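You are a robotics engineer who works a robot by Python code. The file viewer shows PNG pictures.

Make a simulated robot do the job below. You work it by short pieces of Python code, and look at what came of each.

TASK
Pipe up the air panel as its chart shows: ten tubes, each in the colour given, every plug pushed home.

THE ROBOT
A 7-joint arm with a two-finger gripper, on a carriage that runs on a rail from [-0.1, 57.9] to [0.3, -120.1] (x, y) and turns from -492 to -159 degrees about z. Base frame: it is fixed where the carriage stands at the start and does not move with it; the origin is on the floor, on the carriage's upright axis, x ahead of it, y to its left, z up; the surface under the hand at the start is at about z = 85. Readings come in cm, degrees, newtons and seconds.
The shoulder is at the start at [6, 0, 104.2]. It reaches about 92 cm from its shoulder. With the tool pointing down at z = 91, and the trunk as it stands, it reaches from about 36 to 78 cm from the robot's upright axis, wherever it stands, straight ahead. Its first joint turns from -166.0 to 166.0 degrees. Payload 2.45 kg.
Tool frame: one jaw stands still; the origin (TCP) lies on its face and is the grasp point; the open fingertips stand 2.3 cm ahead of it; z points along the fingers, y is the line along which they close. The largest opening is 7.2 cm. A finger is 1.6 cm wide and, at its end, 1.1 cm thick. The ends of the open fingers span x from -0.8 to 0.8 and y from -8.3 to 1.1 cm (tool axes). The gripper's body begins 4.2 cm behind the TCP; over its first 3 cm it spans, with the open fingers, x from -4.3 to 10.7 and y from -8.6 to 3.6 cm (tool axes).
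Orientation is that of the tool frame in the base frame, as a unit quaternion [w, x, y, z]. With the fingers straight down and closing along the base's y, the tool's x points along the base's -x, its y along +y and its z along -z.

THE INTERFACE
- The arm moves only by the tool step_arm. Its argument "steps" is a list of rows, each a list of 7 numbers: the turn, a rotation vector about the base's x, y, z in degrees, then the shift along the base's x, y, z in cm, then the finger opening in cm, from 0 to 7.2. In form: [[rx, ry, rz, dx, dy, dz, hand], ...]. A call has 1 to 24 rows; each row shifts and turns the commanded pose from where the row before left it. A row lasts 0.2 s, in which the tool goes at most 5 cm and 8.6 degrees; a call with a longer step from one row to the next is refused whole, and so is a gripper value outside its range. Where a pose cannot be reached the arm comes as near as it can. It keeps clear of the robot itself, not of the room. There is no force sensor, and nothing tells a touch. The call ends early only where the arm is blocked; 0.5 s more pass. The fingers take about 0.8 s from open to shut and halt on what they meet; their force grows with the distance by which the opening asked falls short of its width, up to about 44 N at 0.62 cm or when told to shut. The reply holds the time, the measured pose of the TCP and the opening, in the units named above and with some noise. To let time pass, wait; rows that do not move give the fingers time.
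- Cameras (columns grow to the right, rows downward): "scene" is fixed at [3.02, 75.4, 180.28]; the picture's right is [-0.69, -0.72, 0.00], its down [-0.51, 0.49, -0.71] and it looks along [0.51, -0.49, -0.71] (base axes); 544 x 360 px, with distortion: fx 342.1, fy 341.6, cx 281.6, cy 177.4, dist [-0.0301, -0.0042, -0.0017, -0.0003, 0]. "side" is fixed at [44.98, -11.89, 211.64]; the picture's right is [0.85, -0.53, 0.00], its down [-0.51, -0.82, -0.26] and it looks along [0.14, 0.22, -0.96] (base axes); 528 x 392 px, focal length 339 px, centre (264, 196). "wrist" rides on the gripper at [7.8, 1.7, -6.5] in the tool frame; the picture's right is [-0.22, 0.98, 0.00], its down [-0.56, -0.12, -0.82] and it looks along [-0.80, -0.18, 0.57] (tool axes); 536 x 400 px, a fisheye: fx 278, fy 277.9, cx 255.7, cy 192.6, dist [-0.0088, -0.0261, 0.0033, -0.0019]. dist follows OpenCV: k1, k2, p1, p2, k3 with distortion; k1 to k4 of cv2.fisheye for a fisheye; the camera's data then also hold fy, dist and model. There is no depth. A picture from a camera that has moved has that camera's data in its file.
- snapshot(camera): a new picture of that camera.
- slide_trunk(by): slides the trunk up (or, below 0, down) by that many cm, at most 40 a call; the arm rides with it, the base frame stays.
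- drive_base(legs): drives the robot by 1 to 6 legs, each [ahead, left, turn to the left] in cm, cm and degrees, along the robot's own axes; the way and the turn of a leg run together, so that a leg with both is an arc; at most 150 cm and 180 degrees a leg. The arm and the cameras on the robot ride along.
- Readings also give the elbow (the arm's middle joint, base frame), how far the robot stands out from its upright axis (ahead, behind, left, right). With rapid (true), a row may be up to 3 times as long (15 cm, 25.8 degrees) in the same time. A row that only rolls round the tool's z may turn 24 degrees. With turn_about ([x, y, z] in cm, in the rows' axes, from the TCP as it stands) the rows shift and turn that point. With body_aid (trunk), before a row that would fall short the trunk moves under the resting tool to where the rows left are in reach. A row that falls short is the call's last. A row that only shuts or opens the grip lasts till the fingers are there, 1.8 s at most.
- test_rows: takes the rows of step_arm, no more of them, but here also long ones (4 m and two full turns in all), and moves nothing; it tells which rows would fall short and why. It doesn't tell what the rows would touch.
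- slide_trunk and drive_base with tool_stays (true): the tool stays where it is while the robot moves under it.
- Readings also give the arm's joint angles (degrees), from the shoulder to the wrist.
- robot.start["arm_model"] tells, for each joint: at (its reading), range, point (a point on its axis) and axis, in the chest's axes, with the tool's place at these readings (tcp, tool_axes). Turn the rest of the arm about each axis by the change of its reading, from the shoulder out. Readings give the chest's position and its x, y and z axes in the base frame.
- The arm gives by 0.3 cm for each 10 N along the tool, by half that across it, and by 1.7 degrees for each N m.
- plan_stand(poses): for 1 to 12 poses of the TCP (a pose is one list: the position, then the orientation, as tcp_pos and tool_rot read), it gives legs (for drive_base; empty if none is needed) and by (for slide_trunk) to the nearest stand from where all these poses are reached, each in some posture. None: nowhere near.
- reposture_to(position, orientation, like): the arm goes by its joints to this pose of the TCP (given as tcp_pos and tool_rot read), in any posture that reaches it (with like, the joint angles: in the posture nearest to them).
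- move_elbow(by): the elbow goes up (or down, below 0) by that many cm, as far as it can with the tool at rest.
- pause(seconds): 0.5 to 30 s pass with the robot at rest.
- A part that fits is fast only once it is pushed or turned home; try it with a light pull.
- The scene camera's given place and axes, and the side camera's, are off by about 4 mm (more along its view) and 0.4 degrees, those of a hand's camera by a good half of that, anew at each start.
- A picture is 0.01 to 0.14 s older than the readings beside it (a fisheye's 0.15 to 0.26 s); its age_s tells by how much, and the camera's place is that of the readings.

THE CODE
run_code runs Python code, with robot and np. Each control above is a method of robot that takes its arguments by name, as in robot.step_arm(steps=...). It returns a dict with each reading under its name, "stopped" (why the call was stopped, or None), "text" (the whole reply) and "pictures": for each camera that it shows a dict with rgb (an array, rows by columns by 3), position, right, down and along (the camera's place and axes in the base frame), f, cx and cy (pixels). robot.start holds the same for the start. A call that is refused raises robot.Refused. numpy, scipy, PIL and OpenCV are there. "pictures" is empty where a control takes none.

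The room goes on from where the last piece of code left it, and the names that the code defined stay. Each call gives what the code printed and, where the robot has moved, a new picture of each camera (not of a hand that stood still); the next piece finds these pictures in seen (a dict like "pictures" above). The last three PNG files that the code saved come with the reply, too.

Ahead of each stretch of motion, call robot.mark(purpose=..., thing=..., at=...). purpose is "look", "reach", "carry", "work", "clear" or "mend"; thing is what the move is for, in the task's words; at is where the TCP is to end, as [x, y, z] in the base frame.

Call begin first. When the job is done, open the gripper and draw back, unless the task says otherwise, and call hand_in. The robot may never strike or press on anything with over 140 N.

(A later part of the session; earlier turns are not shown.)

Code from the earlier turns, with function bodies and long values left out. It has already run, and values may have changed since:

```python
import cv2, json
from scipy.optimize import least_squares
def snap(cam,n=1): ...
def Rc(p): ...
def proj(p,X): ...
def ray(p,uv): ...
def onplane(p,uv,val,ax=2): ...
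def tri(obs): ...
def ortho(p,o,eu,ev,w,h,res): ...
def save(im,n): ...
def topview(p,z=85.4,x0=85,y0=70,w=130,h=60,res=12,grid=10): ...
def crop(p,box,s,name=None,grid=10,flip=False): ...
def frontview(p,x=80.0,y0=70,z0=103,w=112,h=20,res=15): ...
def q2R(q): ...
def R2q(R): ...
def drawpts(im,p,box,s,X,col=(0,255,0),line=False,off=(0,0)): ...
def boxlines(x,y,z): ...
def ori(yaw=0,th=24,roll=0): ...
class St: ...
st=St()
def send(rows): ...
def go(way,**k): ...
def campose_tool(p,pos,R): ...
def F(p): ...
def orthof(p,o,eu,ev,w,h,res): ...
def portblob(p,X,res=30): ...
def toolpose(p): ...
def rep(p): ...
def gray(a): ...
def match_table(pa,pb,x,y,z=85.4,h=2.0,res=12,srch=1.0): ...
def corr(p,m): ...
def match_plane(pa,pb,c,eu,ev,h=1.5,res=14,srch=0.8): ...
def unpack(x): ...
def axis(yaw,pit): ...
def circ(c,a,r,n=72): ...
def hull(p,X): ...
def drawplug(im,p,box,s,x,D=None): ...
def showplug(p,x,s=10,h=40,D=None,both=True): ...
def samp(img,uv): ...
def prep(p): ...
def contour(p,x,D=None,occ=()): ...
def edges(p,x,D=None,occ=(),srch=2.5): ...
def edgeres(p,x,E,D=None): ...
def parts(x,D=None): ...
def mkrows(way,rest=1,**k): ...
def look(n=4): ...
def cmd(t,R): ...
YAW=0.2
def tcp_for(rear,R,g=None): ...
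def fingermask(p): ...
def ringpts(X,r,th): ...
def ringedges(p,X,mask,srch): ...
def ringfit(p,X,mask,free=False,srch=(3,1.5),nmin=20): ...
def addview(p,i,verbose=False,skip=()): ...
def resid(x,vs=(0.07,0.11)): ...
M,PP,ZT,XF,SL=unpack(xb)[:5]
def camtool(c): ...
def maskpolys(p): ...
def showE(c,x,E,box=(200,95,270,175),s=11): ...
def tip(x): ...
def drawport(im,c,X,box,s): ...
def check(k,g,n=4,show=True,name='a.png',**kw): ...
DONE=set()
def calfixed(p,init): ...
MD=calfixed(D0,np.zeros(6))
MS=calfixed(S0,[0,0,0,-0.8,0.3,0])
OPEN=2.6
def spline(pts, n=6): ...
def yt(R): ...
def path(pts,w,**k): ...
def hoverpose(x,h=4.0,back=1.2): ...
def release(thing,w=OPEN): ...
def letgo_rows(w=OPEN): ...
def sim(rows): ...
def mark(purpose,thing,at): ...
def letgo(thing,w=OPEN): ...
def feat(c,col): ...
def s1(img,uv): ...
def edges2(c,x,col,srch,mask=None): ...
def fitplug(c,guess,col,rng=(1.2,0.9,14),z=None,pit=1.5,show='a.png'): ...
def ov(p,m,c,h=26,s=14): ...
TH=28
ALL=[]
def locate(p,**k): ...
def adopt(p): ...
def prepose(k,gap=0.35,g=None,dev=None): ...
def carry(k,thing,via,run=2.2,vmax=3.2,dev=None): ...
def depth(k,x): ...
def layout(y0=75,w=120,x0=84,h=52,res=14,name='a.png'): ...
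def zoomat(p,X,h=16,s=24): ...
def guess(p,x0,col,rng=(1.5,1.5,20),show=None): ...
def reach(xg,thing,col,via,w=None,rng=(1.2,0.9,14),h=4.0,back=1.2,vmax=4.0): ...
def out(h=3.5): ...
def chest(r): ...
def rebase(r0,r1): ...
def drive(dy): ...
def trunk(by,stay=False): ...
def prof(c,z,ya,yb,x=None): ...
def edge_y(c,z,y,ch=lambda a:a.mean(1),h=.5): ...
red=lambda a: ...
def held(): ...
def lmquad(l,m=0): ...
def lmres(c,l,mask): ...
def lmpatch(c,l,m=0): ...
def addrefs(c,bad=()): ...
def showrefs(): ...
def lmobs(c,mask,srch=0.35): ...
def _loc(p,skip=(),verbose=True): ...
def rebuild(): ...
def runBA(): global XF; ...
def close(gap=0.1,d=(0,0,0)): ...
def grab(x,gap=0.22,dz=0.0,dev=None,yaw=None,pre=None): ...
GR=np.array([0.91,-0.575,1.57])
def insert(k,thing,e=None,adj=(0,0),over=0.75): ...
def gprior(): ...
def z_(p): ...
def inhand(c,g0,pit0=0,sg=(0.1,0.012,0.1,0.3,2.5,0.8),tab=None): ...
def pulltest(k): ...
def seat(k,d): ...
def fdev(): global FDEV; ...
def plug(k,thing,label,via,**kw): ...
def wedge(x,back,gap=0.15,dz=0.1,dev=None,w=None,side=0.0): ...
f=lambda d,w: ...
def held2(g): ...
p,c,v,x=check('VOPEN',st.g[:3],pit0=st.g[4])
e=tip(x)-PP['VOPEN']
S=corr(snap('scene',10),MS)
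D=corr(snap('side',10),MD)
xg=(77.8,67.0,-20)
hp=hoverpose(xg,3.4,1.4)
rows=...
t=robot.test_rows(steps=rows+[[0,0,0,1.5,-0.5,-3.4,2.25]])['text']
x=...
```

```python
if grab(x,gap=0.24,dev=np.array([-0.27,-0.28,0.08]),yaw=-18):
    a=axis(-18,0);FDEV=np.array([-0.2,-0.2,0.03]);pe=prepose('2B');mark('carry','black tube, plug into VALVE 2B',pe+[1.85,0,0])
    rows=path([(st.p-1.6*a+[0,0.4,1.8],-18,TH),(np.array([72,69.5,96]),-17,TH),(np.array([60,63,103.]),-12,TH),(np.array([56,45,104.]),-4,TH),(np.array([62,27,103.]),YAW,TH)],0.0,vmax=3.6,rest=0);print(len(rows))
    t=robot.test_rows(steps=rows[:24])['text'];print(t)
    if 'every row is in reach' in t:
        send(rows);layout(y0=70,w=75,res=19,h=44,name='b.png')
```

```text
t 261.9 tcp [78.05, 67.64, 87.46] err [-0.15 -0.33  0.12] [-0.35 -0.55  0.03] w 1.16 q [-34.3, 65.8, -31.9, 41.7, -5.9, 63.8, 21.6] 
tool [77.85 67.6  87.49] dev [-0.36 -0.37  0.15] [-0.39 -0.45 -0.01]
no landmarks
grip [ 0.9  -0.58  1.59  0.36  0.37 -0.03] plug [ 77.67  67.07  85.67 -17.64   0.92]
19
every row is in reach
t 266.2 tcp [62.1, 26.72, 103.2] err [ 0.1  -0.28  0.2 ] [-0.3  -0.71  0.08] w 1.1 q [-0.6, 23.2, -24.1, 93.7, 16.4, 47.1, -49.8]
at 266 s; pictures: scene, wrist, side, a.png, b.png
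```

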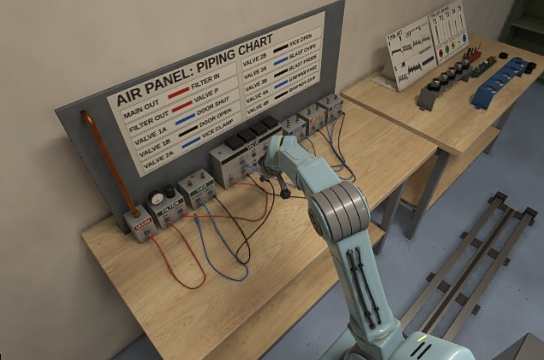

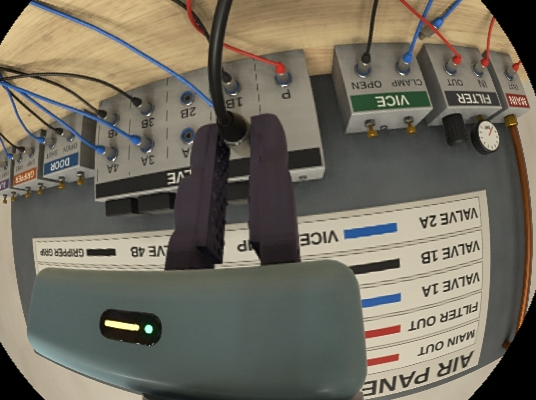

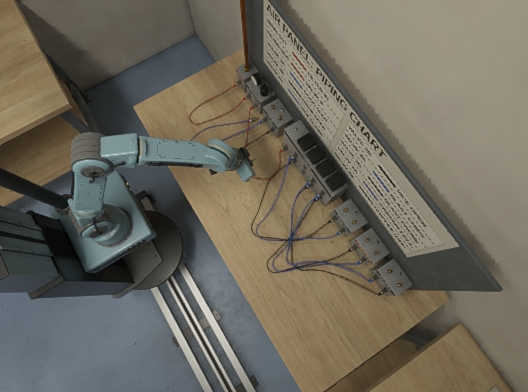

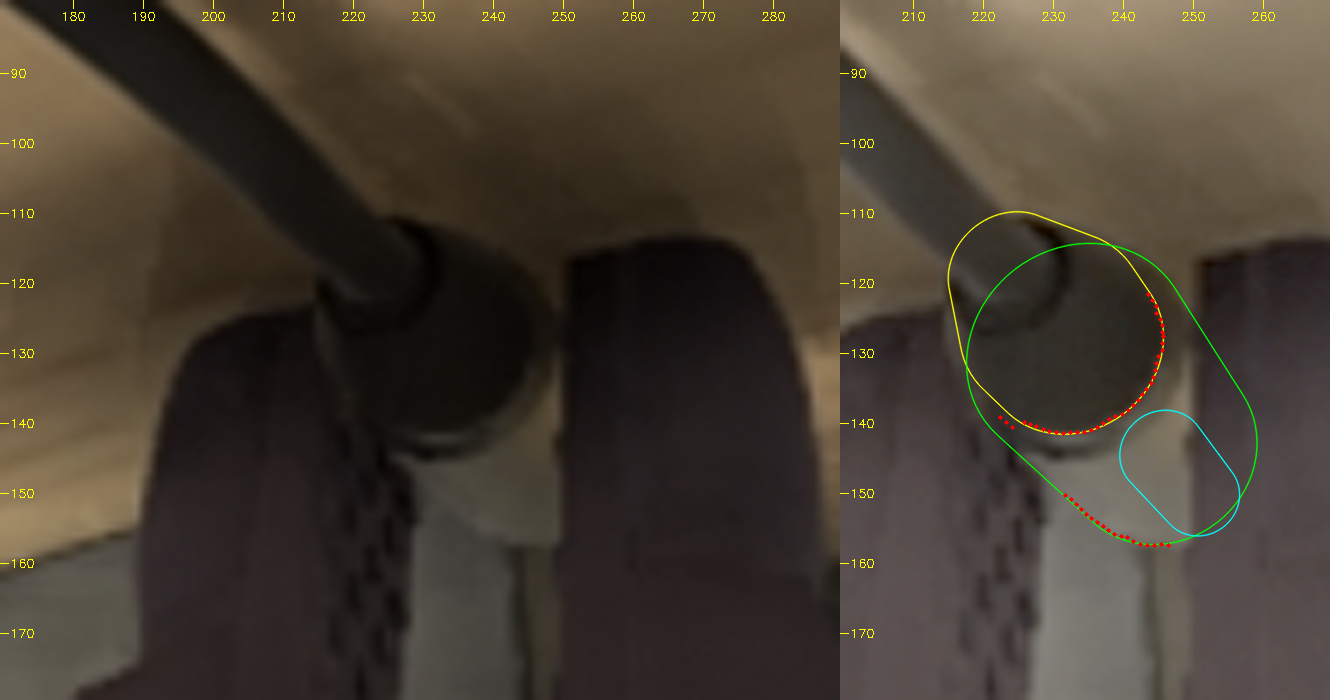

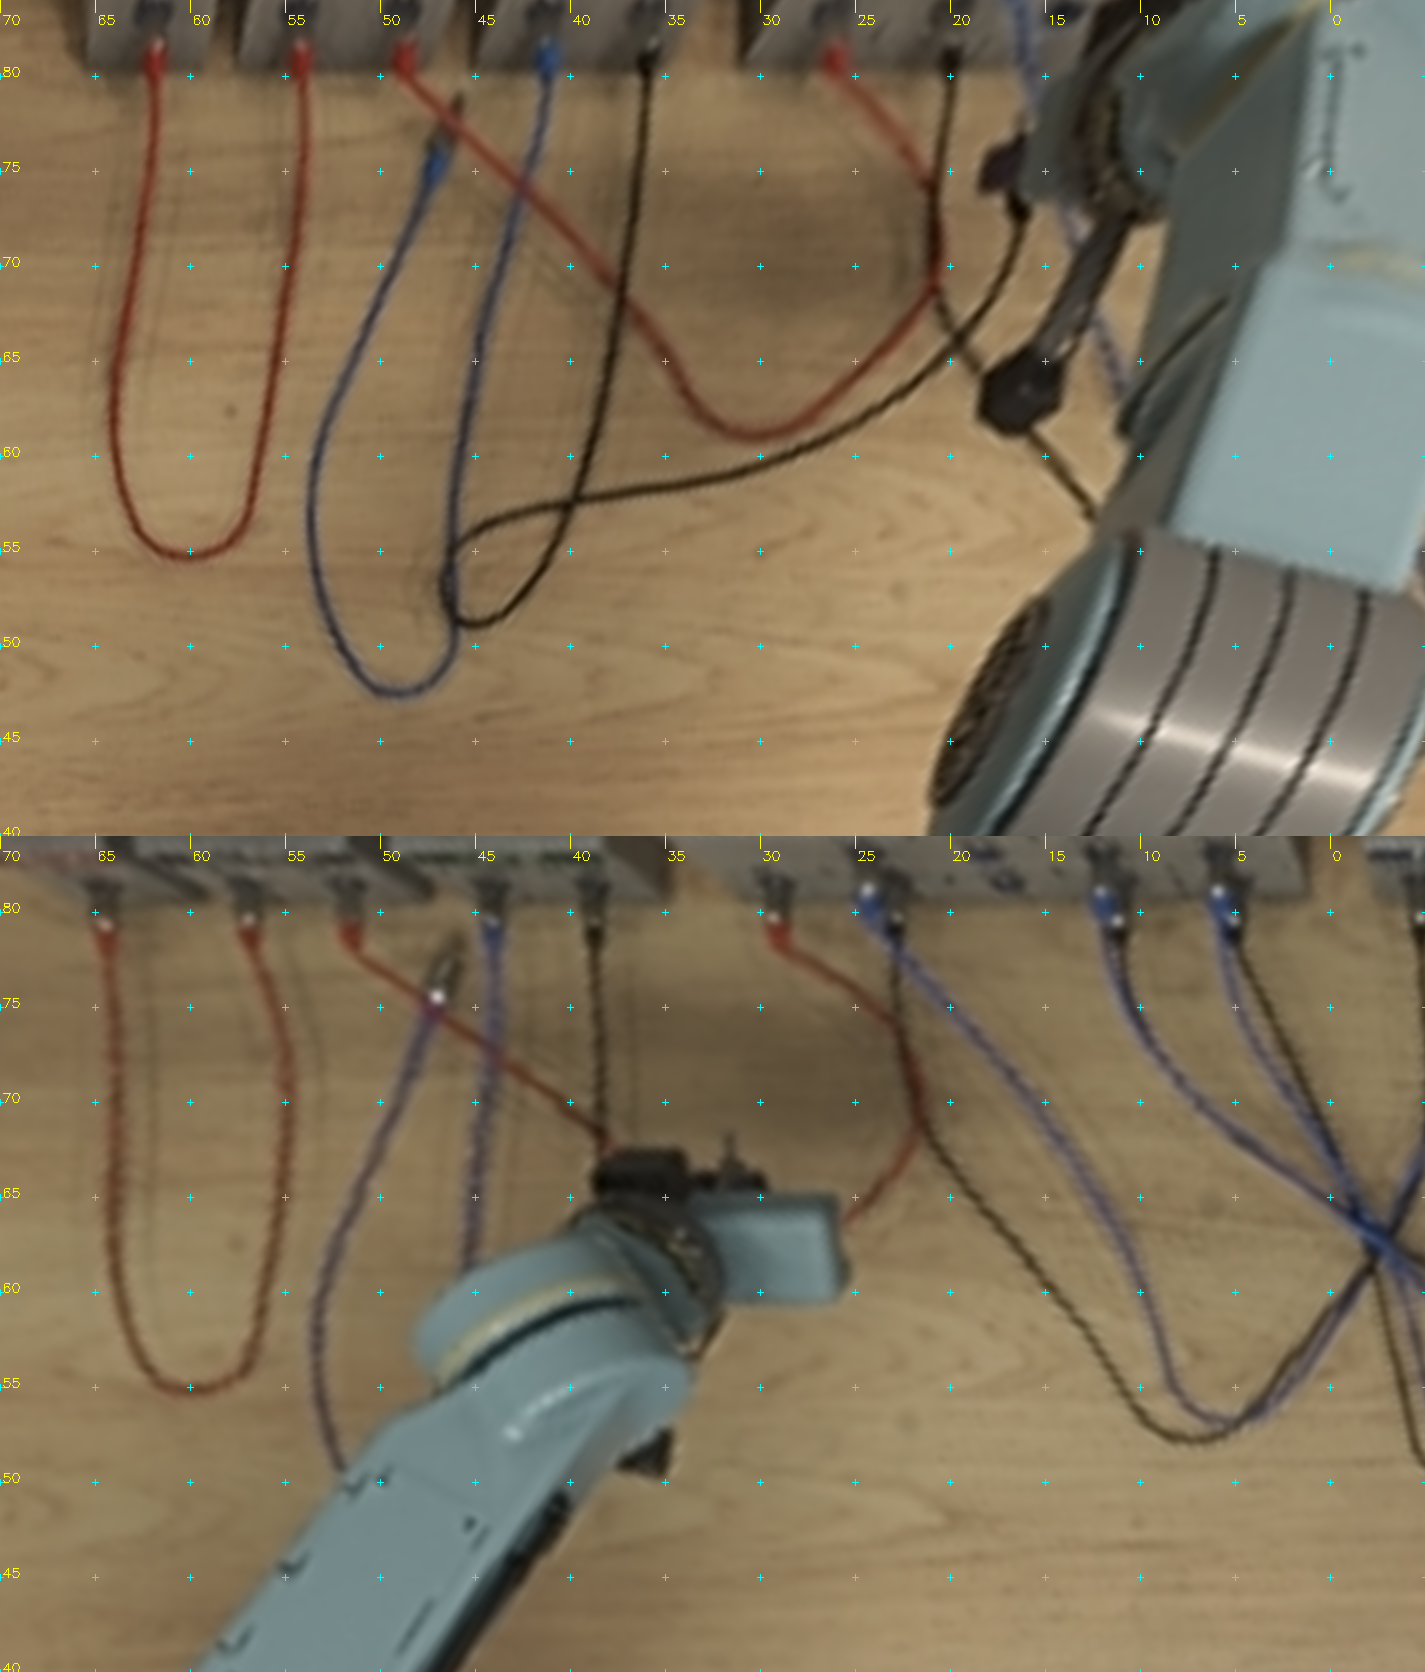

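```python
via2=[(np.array([69,19.5,101.5]),YAW,TH),(np.array([74.6,17.0,98.5]),YAW,TH),(np.array([75.0,17.0,93.5]),YAW,TH)]
rows=path(via2+[(pe-[1.5,0,0],YAW,TH)],0.0,vmax=2.8,rest=0)
t=robot.test_rows(steps=rows+[[0,0,0,4.3,0,0,0]])['text'];print(t)
if 'every row is in reach' in t: plug('2B','black tube','VALVE 2B',via2,vmax=2.8,run=1.5)
layout(y0=70,w=75,res=19,h=44,name='b.png')
```

```text
every row is in reach
t 269.4 tcp [76.79, 16.77, 90.84] err [-0.17 -0.24  0.08] [-0.28 -0.82 -0.03] w 1.1 q [13.2, 54.9, -19.5, 56.2, 20.8, 55.3, -54.8] 
tool [76.75 16.59 90.79] dev [-0.21 -0.41  0.03] [-0.27 -0.58 -0.07]
ports 0 labels 3 rms 0.06 max 0.12 corr [ 0.06 -0.14  0.02  0.01  0.02 -0.09] dev [-0.16 -0.32 -0.09] [-0.36 -0.56 -0.03]
grip [ 0.86 -0.57  1.63  0.4   0.7   0.19] plug [76.83 16.1  88.83  0.57  1.26] tip-port [-0.24 -0.12 -0.08]
LOOK FIRST
at 269 s; pictures: scene, wrist, side, a.png, b.png
```

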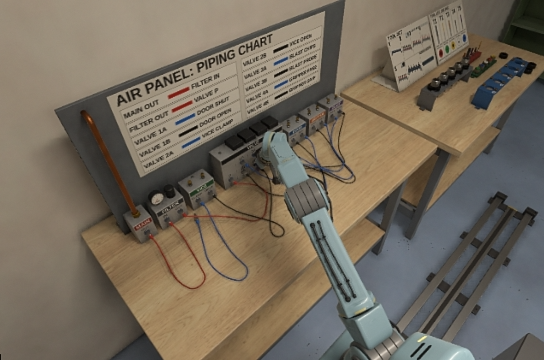

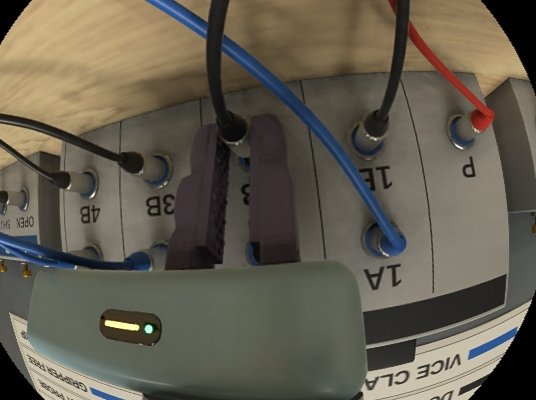

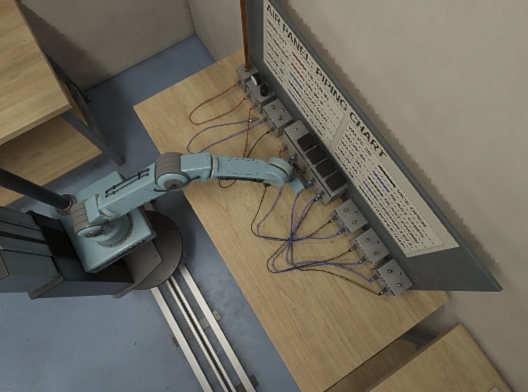

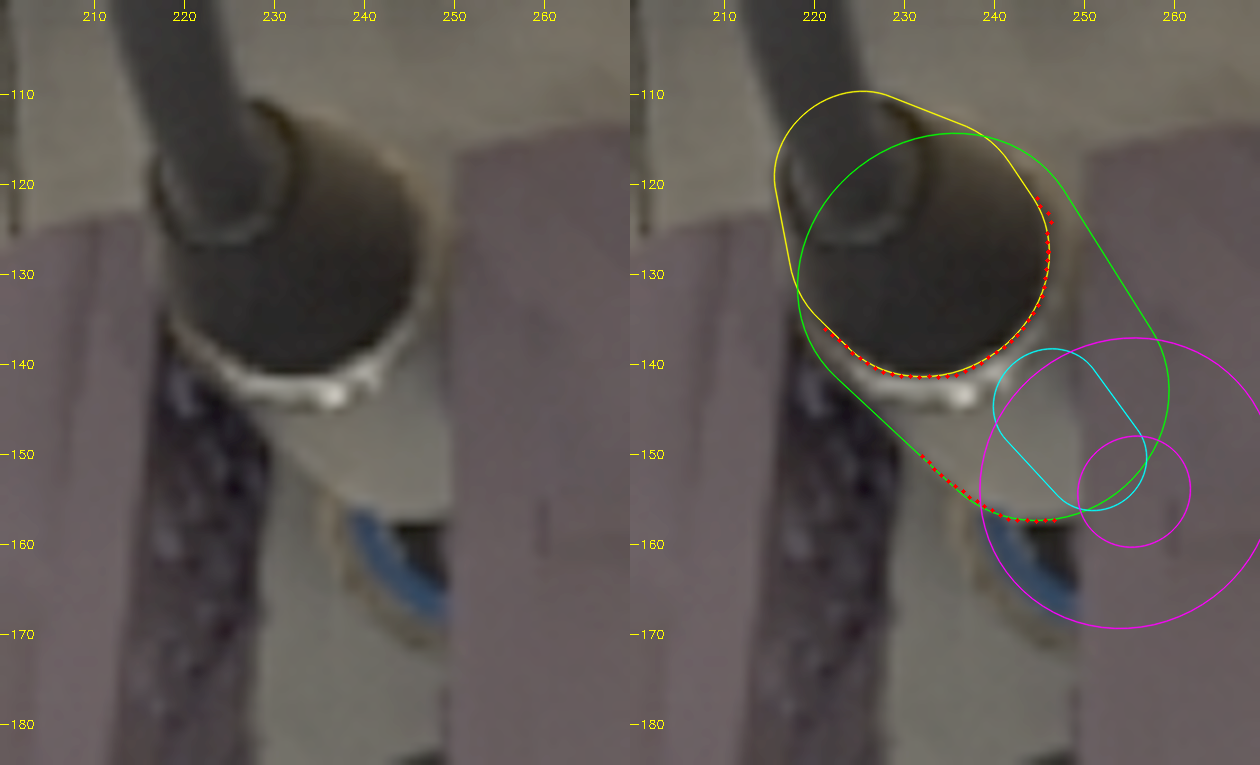

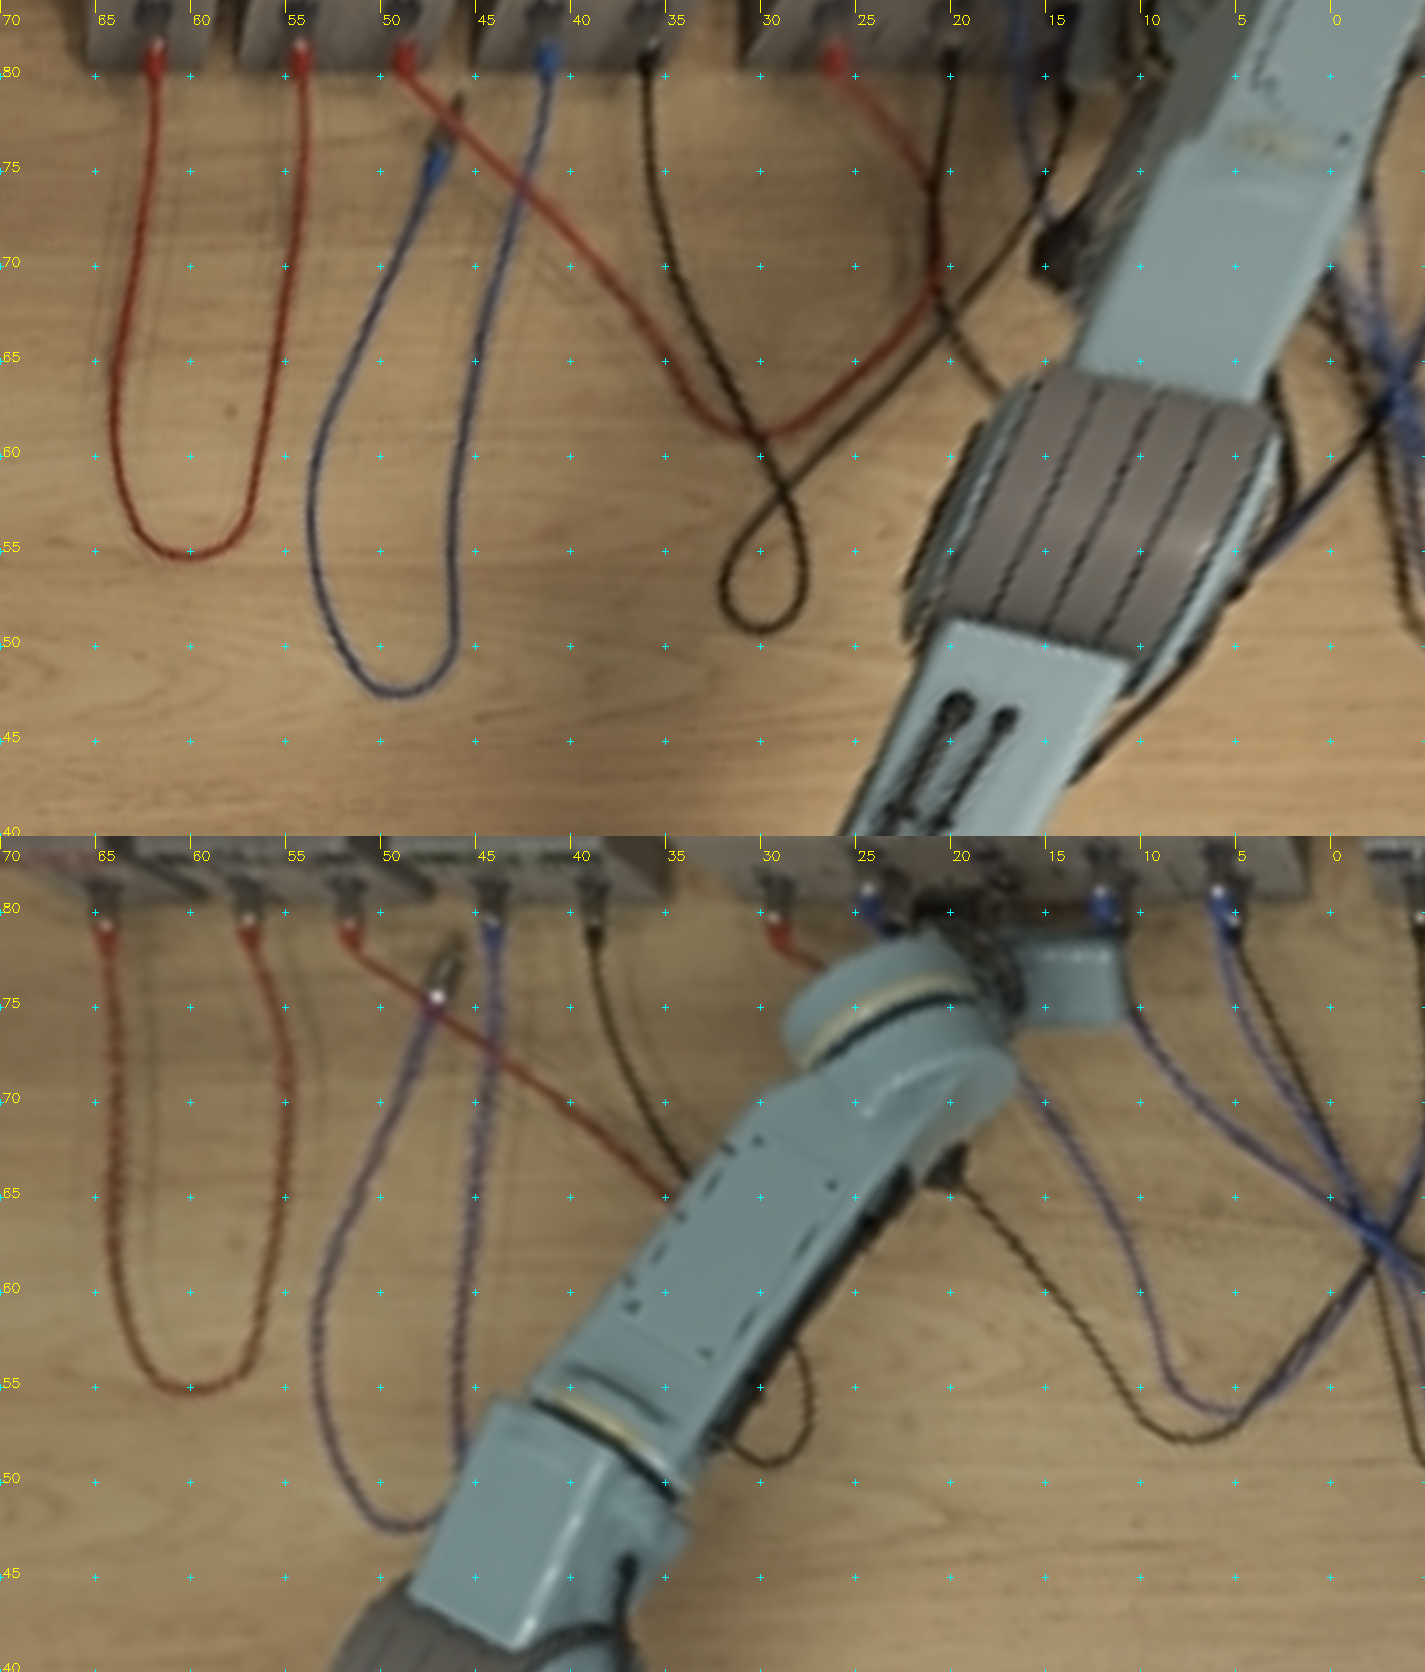

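```python
print(ALL[-1]['e']); insert('2B','black tube, push plug home in VALVE 2B')
```

```text
{'lP': [0.0, -0.1], 'l4B': [0.0, -0.0], 'lDOPEN': [0.0, 0.1]}
t 270.4 tcp [77.73, 16.88, 90.86] err [-0.42 -0.24  0.02] [-0.36 -0.49 -0.17] w 1.1 q [13.1, 56.8, -20.2, 52.1, 19.6, 57.8, -53.4] 
tool [77.84 16.85 90.84] dev [-0.3  -0.28 -0.  ] [-0.39 -0.37 -0.2 ]
ports 0 labels 2 rms 0.04 max 0.07 corr [-0.07 -0.05 -0.09  0.01 -0.02 -0.02] dev [-0.38 -0.31 -0.05] [-0.4  -0.35 -0.22]
grip [ 0.86 -0.57  1.62  0.35  0.85  0.1 ] plug [77.77 16.23 88.97  0.34  1.2 ] tip-port [0.71 0.   0.06]
t 271.3 tcp [78.51, 16.9, 90.81] err [-0.91 -0.22 -0.03] [-0.11  0.12 -0.23] w 1.1 q [13.3, 58.9, -20.8, 47.4, 18.0, 61.2, -52.5] 
tool [78.45 16.83 90.77] dev [-0.97 -0.29 -0.08] [-0.23  0.31 -0.19]
ports 0 labels 3 rms 0.08 max 0.11 corr [-0.04  0.06  0.06 -0.02  0.   -0.05] dev [-0.88 -0.32 -0.02] [-0.28  0.3  -0.19]
grip [ 0.88 -0.57  1.6   0.22  0.34  0.04] plug [78.5  16.22 89.    0.23  0.04] tip-port [ 1.44 -0.02  0.02]
t 272.2 tcp [78.38, 16.9, 90.73] err [ 0.08 -0.22 -0.11] [-0.5  -0.96 -0.09] w 1.1 q [13.2, 57.3, -19.9, 51.0, 19.5, 57.7, -53.2] 
tool [78.29 16.66 90.75] dev [-0.   -0.46 -0.09] [-0.5  -0.87 -0.08]
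ports 0 labels 3 rms 0.06 max 0.1 corr [ 0.11 -0.    0.02 -0.01  0.04 -0.05] dev [ 0.07 -0.33 -0.08] [-0.55 -0.87 -0.03]
grip [ 0.89 -0.57  1.6   0.31  0.76  0.13] plug [78.36 16.21 88.94  0.49  1.62] tip-port [ 1.3  -0.01  0.06]
CAME BACK [-0.13 -0.01 -0.06]
at 272 s; pictures: scene, wrist, side, a.png
```

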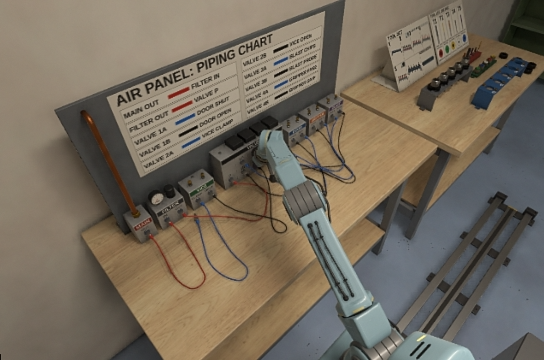

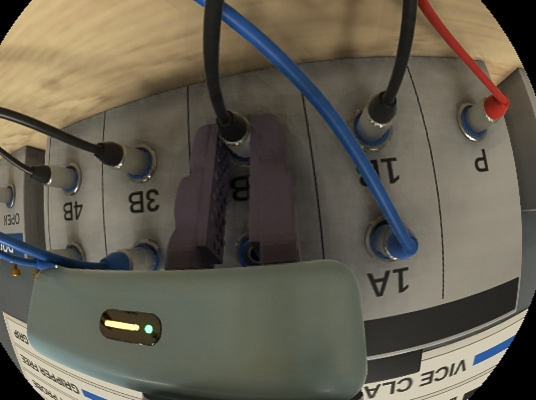

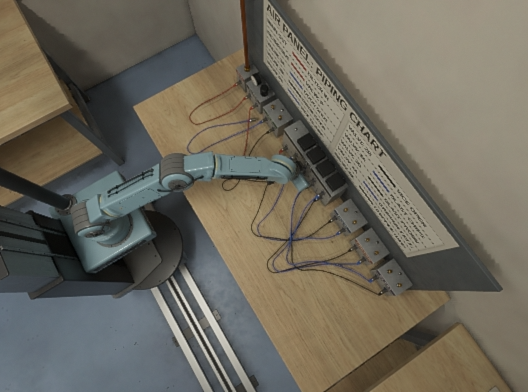

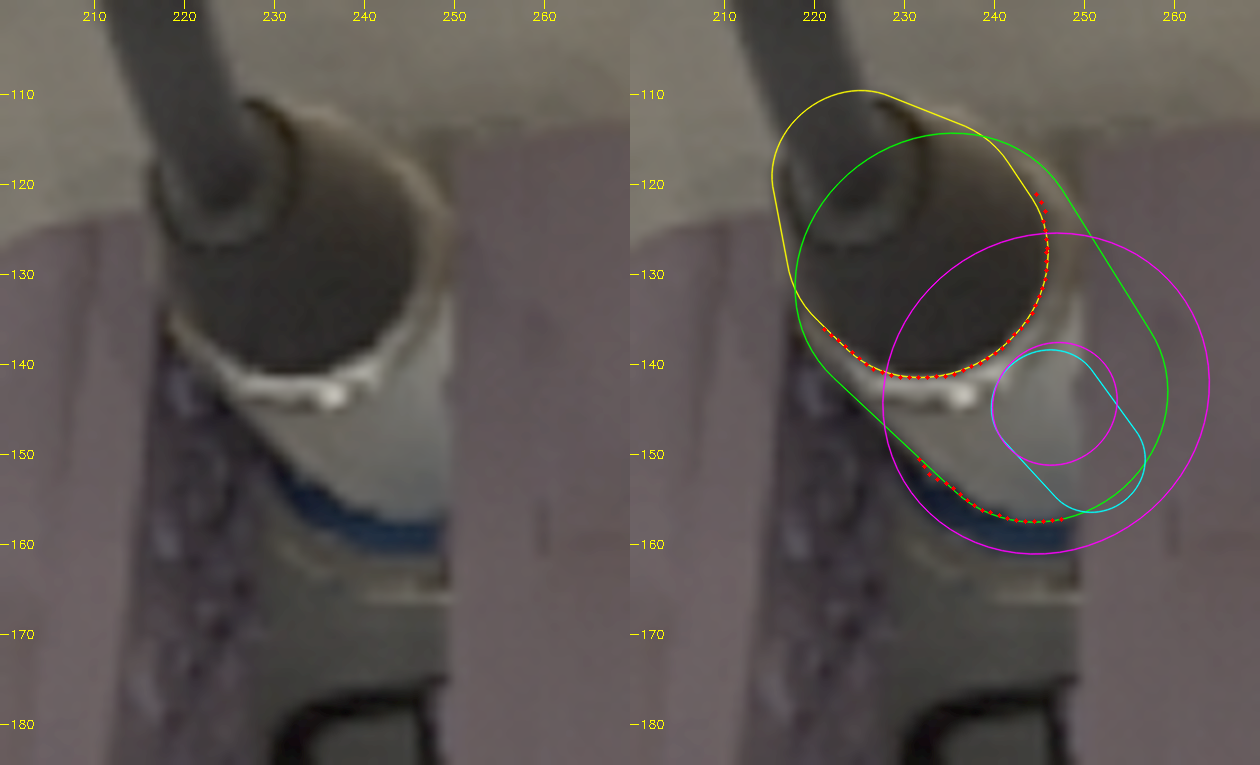

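```python
print([(i,ALL[i]['position'].round(1).tolist()) for i in range(len(ALL)) if 10<ALL[i]['position'][1]<32])
def en(p,box=(222,135,258,185),s=12):
    im=crop(p,np.array(box),s);return np.clip(255*(im/255.*1.5).clip(0,1)**0.7,0,255).astype(np.uint8)
i3=[i for i in range(len(ALL)) if 12<ALL[i]['position'][1]<13.5 and ALL[i]['position'][2]<94];print(i3)
save(np.hstack([en(ALL[i]) for i in [i3[-2],i3[-1],-2,-1]]),'a.png')
```

```text
[(8, [66.5, 12.6, 92.8]), (9, [67.8, 12.8, 92.8]), (10, [68.6, 12.8, 92.9]), (11, [68.3, 12.6, 92.7]), (20, [66.9, 12.9, 97.6]), (21, [68.1, 12.9, 97.7]), (22, [68.6, 12.8, 97.8]), (23, [68.6, 12.7, 97.5]), (32, [52.8, 28.3, 92.9]), (33, [54.3, 29.0, 90.5]), (34, [53.4, 27.8, 91.7]), (35, [53.4, 27.8, 91.7]), (36, [57.0, 28.0, 89.3]), (39, [66.7, 30.3, 92.7]), (40, [67.8, 30.3, 92.8]), (41, [68.4, 30.2, 92.9]), (42, [68.3, 30.4, 92.6]), (49, [50.5, 31.1, 93.5]), (65, [66.8, 18.4, 92.8]), (66, [67.9, 18.7, 92.8]), (67, [68.5, 18.7, 92.9]), (68, [68.3, 18.5, 92.7])]
[8, 9, 10, 11]
at 272 s; pictures: a.png
```

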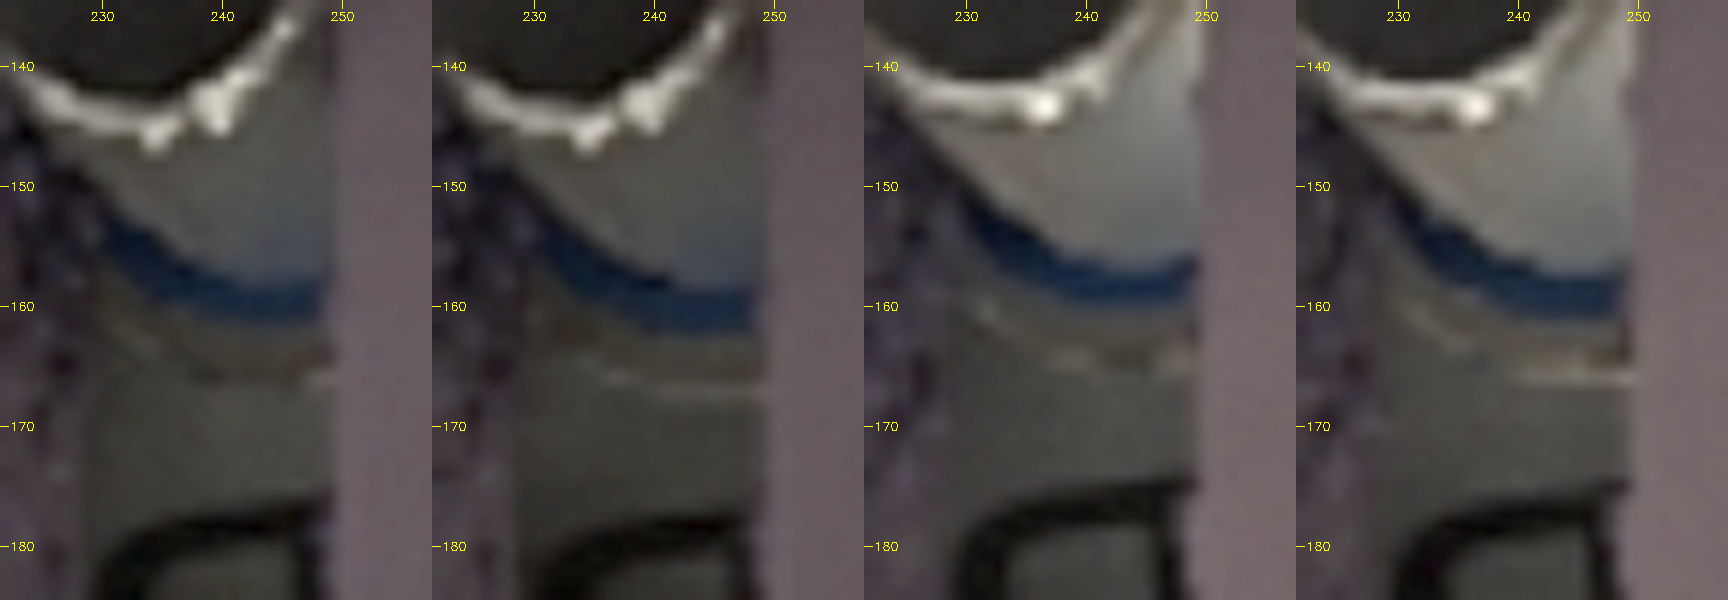

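```python
keep=(st.dp.copy(),st.c)
def relmove(i,j,k):
    c1=_loc(ALL[i],skip=list(DONE)+[k],verbose=False);c2=_loc(ALL[j],skip=list(DONE)+[k],verbose=False)
    g1,g2=[cv2.cvtColor(np.clip(q['rgb'],0,255).astype(np.uint8),cv2.COLOR_RGB2GRAY) for q in(c1,c2)]
    m=(fingermask(c1)==0).astype(np.uint8);m=cv2.erode(m,np.ones((15,15)))
    P=cv2.goodFeaturesToTrack(g1,300,0.01,5,mask=m)[:,0]
    xf=PP[k][0]+0.45;X=onplane(c1,P,xf,ax=0)
    ok=(X[:,1]>1.5)&(X[:,1]<31)&(X[:,2]>85.5)&(X[:,2]<99)
    for kk in PP: ok&=~((np.abs(X[:,1]-PP[kk][1])<1.8)&(np.abs(X[:,2]-PP[kk][2])<1.2))
    P,X=P[ok],X[ok];Q0=proj(c2,X).astype(np.float32)
    Q,s,_=cv2.calcOpticalFlowPyrLK(g1,g2,P.astype(np.float32),Q0.copy(),winSize=(11,11),maxLevel=0,flags=cv2.OPTFLOW_USE_INITIAL_FLOW);s=s[:,0]>0
    r=least_squares(lambda v:np.r_[(proj(corr(ALL[j],M+v),X[s])-Q[s]).ravel()/0.2,v/0.5],np.zeros(6),loss='cauchy');c3=corr(ALL[j],M+r.x)
    t=lambda c:camtool(c)[0]+camtool(c)[1]@GR
    e=np.linalg.norm(proj(c3,X[s])-Q[s],axis=1);return (t(c3)-t(c1)).round(3),int((e<0.4).sum()),int(s.sum())
print('3B',relmove(10,11,'3B'),'3A',relmove(22,23,'3A'),'P',relmove(41,42,'P'),'2B',relmove(67,68,'2B'))
st.dp,st.c=keep
```

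```text
3B (array([-0.077, -0.035, -0.06 ]), 78, 122) 3A (array([-0.012, -0.016, -0.055]), 104, 122) P (array([-0.038,  0.012, -0.038]), 26, 45) 2B (array([-0.143,  0.   , -0.053]), 50, 85)
at 272 s; pictures: none, as the robot has not moved
```

```python
send([[0,0,0,-0.25,0,0,0.0],[0]*7]);p,c,v,x=check('2B',gprior(),n=5,pit0=st.g[4]);keep=(st.dp.copy(),st.c)
print(relmove(68,len(ALL)-1,'2B'),relmove(67,len(ALL)-1,'2B'));st.dp,st.c=keep
```

```text
t 272.8 tcp [78.13, 16.72, 90.76] err [ 0.08 -0.4  -0.08] [-0.58 -1.07 -0.23] w 1.1 q [13.2, 56.8, -19.7, 52.1, 19.9, 56.9, -53.4] 
tool [78.   16.69 90.77] dev [-0.05 -0.43 -0.08] [-0.42 -1.04 -0.06]
ports 0 labels 3 rms 0.09 max 0.14 corr [ 0.11 -0.01  0.19 -0.01  0.04 -0.1 ] dev [ 0.19 -0.33 -0.09] [-0.51 -1.04 -0.01]
grip [ 0.89 -0.57  1.6   0.27  0.96  0.21] plug [78.24 16.21 88.93  0.48  1.99] tip-port [ 1.17 -0.02  0.07]
(array([-0.138, -0.004,  0.005]), 63, 83) (array([-0.272, -0.004, -0.053]), 48, 85)
at 273 s; pictures: scene, wrist, side, a.png
```

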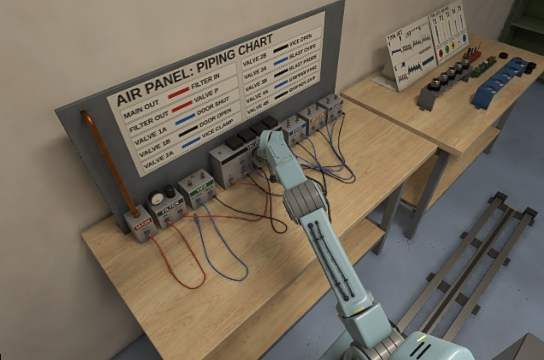

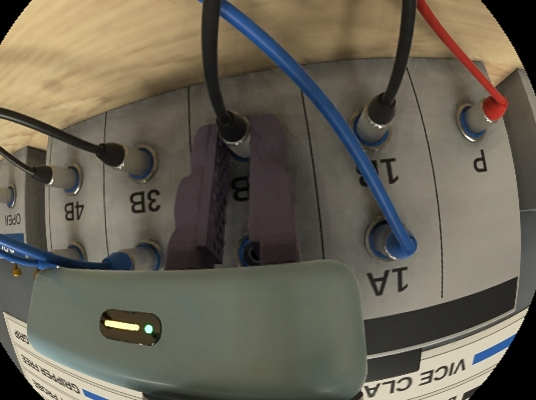

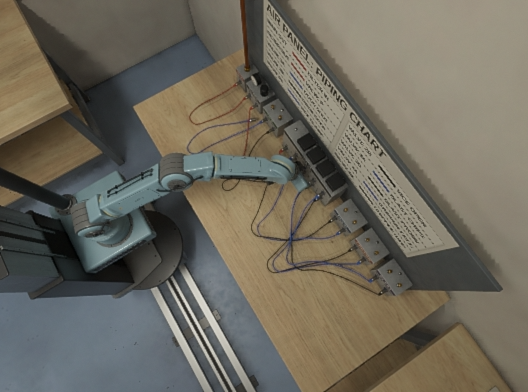

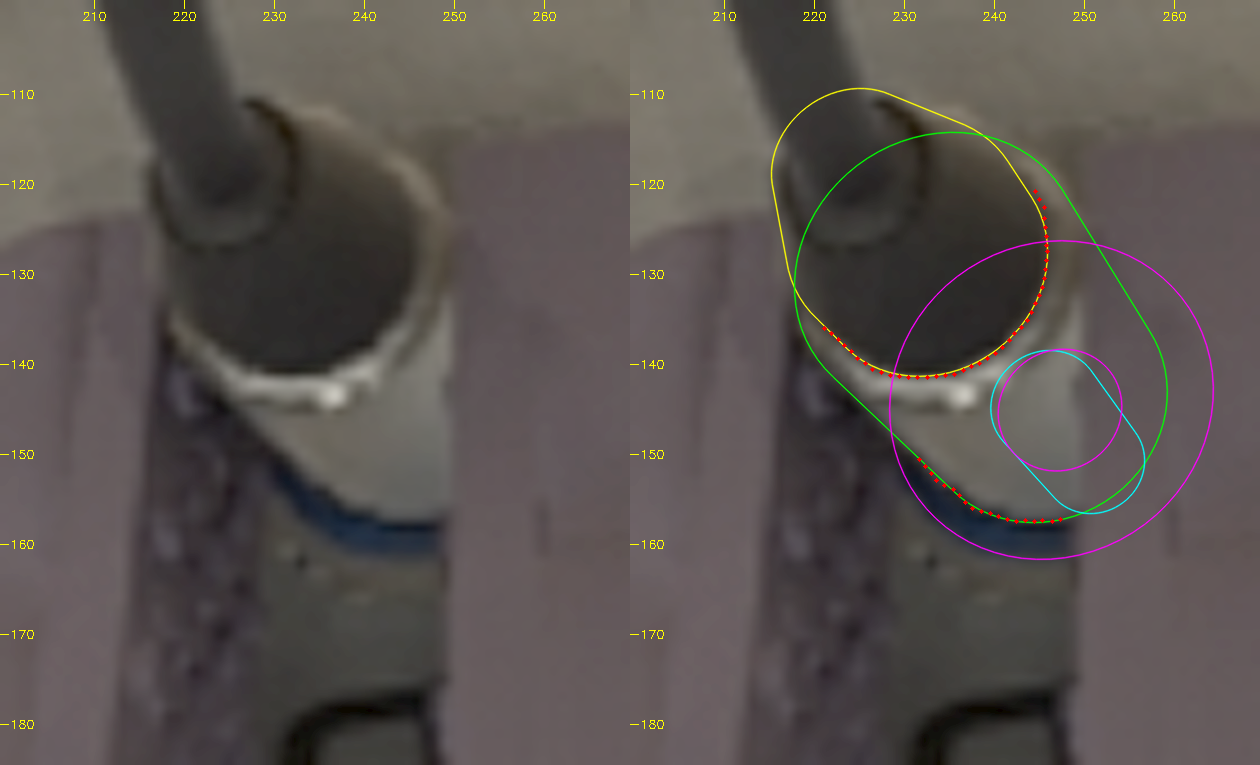

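```python
mark('mend','black tube, push plug home again in VALVE 2B',st.p+[1.2,0,0])
d=79.42+0.3-st.p[0];print(d)
send([[0,0,0,d*k,0.02,0,0.0] for k in(0.35,0.3,0.2,0.15)]+[[0]*7]);p,c,v,x=check('2B',gprior(),n=5,pit0=st.g[4]);keep=(st.dp.copy(),st.c);i_push=len(ALL)-1
print(relmove(67,i_push,'2B'));st.dp,st.c=keep
```

```text
1.6725954825158595
t 273.8 tcp [78.56, 16.96, 90.86] err [-1.16 -0.24  0.02] [-0.06  0.57 -0.45] w 1.1 q [13.4, 59.3, -20.9, 46.5, 17.4, 62.1, -52.0] 
tool [78.46 16.84 90.87] dev [-1.26 -0.37  0.03] [-0.1   0.58 -0.32]
ports 0 labels 3 rms 0.08 max 0.11 corr [-0.05 -0.03  0.07 -0.   -0.   -0.06] dev [-1.17 -0.4  -0.01] [-0.16  0.59 -0.31]
grip [ 0.88 -0.57  1.6   0.2   0.31  0.04] plug [78.5  16.22 89.02  0.09 -0.28] tip-port [ 1.43 -0.02  0.02]
(array([0.006, 0.004, 0.012]), 62, 85)
at 274 s; pictures: scene, wrist, side, a.png
```

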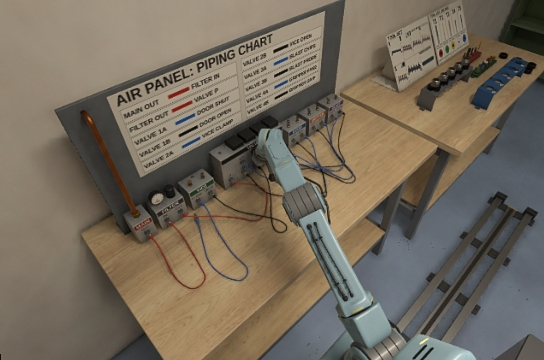

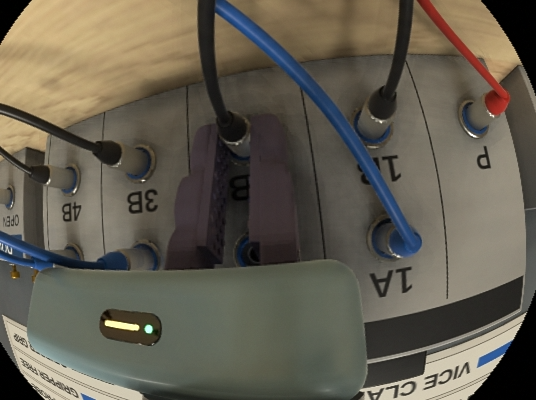

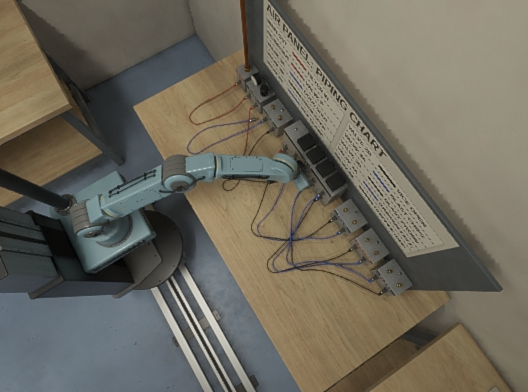

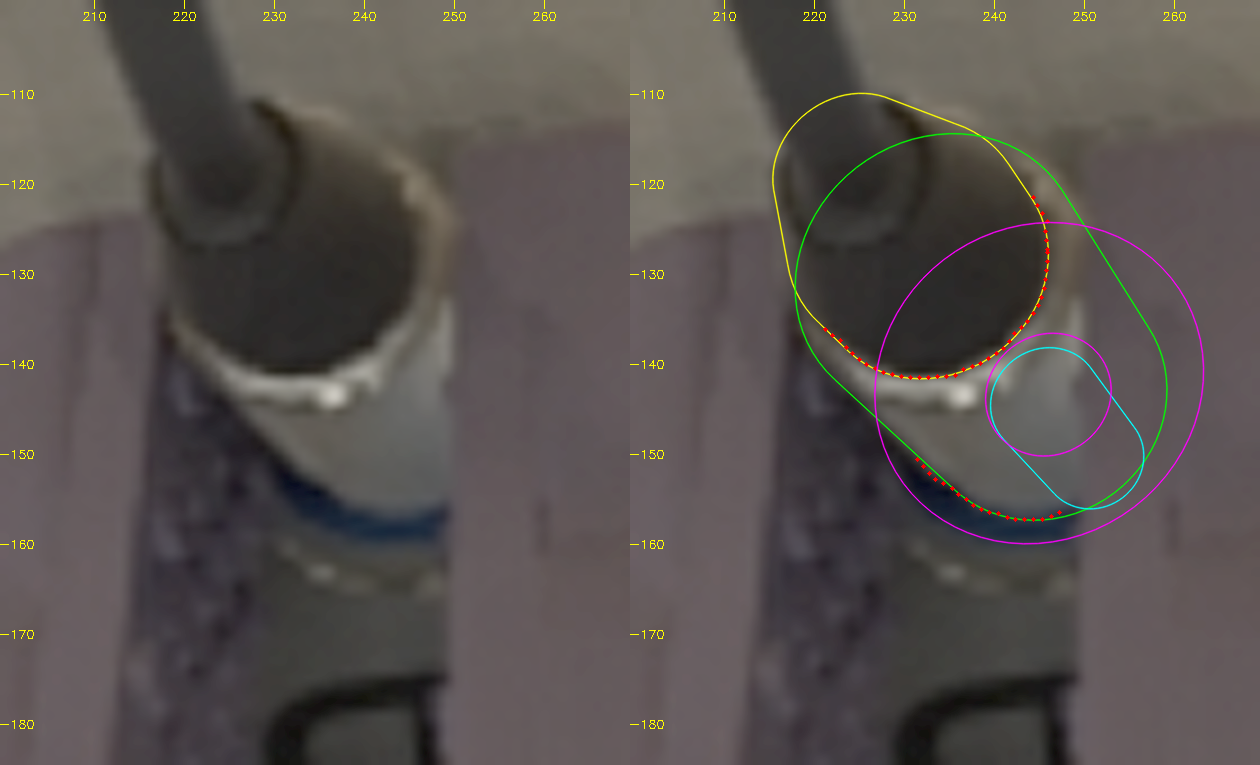

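```python
COL={'MAIN':'red','FIN':'red','FOUT':'red','P':'red','CLAMP':'blue','2A':'blue','1A':'blue','DSHUT':'blue','3A':'blue','CHIPS':'blue','4A':'blue','FREE':'blue'}
for k in PP:COL.setdefault(k,'black')
def sitfit(c,k,d0=1.43):
    mask=fingermask(c);mk=lambda v:np.r_[PP[k]+[v[0]-3.3,v[1],v[2]],YAW,0]
    v=np.array([d0,0,0.])
    for sr in(3,2,1.5):
        E=[e for e in edges2(c,mk(v),COL[k],sr,mask) if e[0]=='boot']
        if len(E)<15:return None
        s=least_squares(lambda v:np.r_[edgeres(c,mk(v),E)/.4,v[1]/0.015,v[2]/0.015],v,loss='soft_l1');v=s.x
    return v,len(E),np.std(edgeres(c,mk(v),E)),mk(v)
keep=(st.dp.copy(),st.c);CL={i:_loc(ALL[i],skip=DONE,verbose=False) for i in range(len(ALL))};st.dp,st.c=keep
first={'3B':12,'PROBE':17,'3A':24,'CHIPS':32,'P':43,'CLAMP':49,'FOUT':55,'VOPEN':63}
RES={}
for k in PP:
    if k not in DONE:continue
    o=[]
    for i,c in CL.items():
        if i<first.get(k,0) or ALL[i].get('nlm',0)<5:continue
        d=PP[k]-c['position'];r=np.linalg.norm(d);ang=np.degrees(np.arccos(d[0]/r))
        if r>24 or ang<24:continue
        u=proj(c,PP[k]-[2.2,0,0])[0]
        if not(15<u[0]<520 and 10<u[1]<262) or fingermask(c)[int(u[1]),int(u[0])]:continue
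        a=sitfit(c,k)
        if a and a[2]<0.45:o.append((i,round(a[0][0],2),int(ang)))
    RES[k]=o;print(k,np.round(np.median([a[1] for a in o]),2) if o else None,[(a[0],float(a[1]),a[2]) for a in o])
```

```text
no landmarks
no landmarks
MAIN 1.33 [(51, 1.33, 39), (52, 1.33, 41), (53, 1.32, 43), (54, 1.35, 43)]
FIN 1.46 [(43, 1.47, 34), (45, 1.46, 38), (46, 1.45, 40), (47, 1.45, 42), (48, 1.46, 42)]
FOUT 1.44 [(58, 1.44, 38), (59, 1.44, 38), (60, 1.44, 40), (61, 1.42, 42), (62, 1.43, 41)]
CLAMP 1.35 [(51, 1.36, 37), (52, 1.34, 39), (53, 1.31, 41), (54, 1.37, 40)]
VOPEN None []
P 1.25 [(43, 1.24, 50), (44, 1.26, 51), (45, 1.25, 51), (46, 1.25, 54), (47, 1.25, 56), (48, 1.28, 55), (58, 1.25, 41), (59, 1.23, 41), (60, 1.26, 44), (61, 1.26, 46), (62, 1.27, 45)]
1B 1.33 [(8, 1.39, 36), (9, 1.36, 38), (10, 1.33, 40), (11, 1.34, 40), (20, 1.38, 42), (21, 1.37, 45), (22, 1.35, 47), (23, 1.34, 47), (39, 1.28, 33), (40, 1.31, 35), (41, 1.31, 37), (42, 1.31, 37), (58, 1.31, 52), (59, 1.32, 52), (60, 1.31, 54), (61, 1.32, 56), (62, 1.33, 56)]
3B 1.31 [(20, 1.31, 33), (21, 1.3, 35), (22, 1.3, 38), (23, 1.31, 36)]
4B 1.27 [(8, 1.23, 32), (9, 1.25, 35), (10, 1.25, 37), (11, 1.24, 36), (20, 1.32, 41), (21, 1.32, 43), (22, 1.31, 46), (23, 1.3, 44)]
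1A 1.45 [(8, 1.46, 34), (9, 1.46, 36), (10, 1.46, 38), (11, 1.45, 38), (20, 1.46, 35), (21, 1.45, 38), (22, 1.45, 40), (23, 1.42, 40), (58, 1.19, 51), (59, 1.18, 52), (60, 1.2, 54), (61, 1.22, 56), (62, 1.22, 55)]
3A None []
4A 1.38 [(8, 1.33, 30), (20, 1.35, 33), (21, 1.38, 35), (22, 1.4, 37), (23, 1.38, 36)]
DOPEN 1.29 [(8, 1.28, 52), (9, 1.29, 55), (10, 1.29, 56), (20, 1.28, 55), (21, 1.3, 57), (22, 1.29, 59), (23, 1.32, 58)]
DSHUT 1.38 [(2, 1.39, 38), (3, 1.37, 41), (4, 1.37, 43), (5, 1.39, 43)]
GRIP 1.36 [(6, 1.36, 45), (12, 1.35, 36), (13, 1.36, 36), (28, 1.37, 38), (29, 1.37, 41), (30, 1.34, 43), (31, 1.39, 43)]
FREE 1.44 [(6, 1.45, 34), (7, 1.43, 35), (14, 1.46, 38), (15, 1.42, 41), (16, 1.4, 43), (17, 1.44, 42), (28, 1.51, 24), (29, 1.48, 26), (30, 1.43, 28), (31, 1.46, 28)]
CHIPS None []
PROBE 1.23 [(28, 1.2, 30), (29, 1.23, 34), (30, 1.23, 36), (31, 1.25, 35)]
at 274 s; pictures: none, as the robot has not moved
```

```python
def seatview(c,k,s=7,h=34,over=None):
    u=proj(c,PP[k]-[1.2,0,0])[0].round().astype(int);u0=int(np.clip(u[0]-h,0,536-2*h));v0=int(np.clip(u[1]-26,0,400-52));box=np.array([u0,v0,u0+2*h,v0+52])
    im=crop(c,box,s);im=np.clip(255*(im/255.*1.25).clip(0,1)**0.75,0,255).astype(np.uint8)
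    if over is not None:drawplug(im,c,box,s,over,None);drawport(im,c,PP[k],box,s)
    cv2.putText(im,k,(60,60),0,1,(0,255,0),2);return im
L_=[('PROBE',31),('FREE',17),('P',47),('P',62),('4B',11),('3B',70),('DOPEN',11),('FIN',48),('FOUT',62),('1B',11),('GRIP',31),('CLAMP',54)]
ims=[seatview(CL[i],k) for k,i in L_];save(np.vstack([np.hstack(ims[j:j+4]) for j in(0,4,8)]),'a.png')
ims=[seatview(CL[i],k,over=np.r_[PP[k]+[1.43-3.3,0,0],YAW,0]) for k,i in L_];save(np.vstack([np.hstack(ims[j:j+4]) for j in(0,4,8)]),'b.png')
```

```text
at 274 s; pictures: a.png, b.png
```

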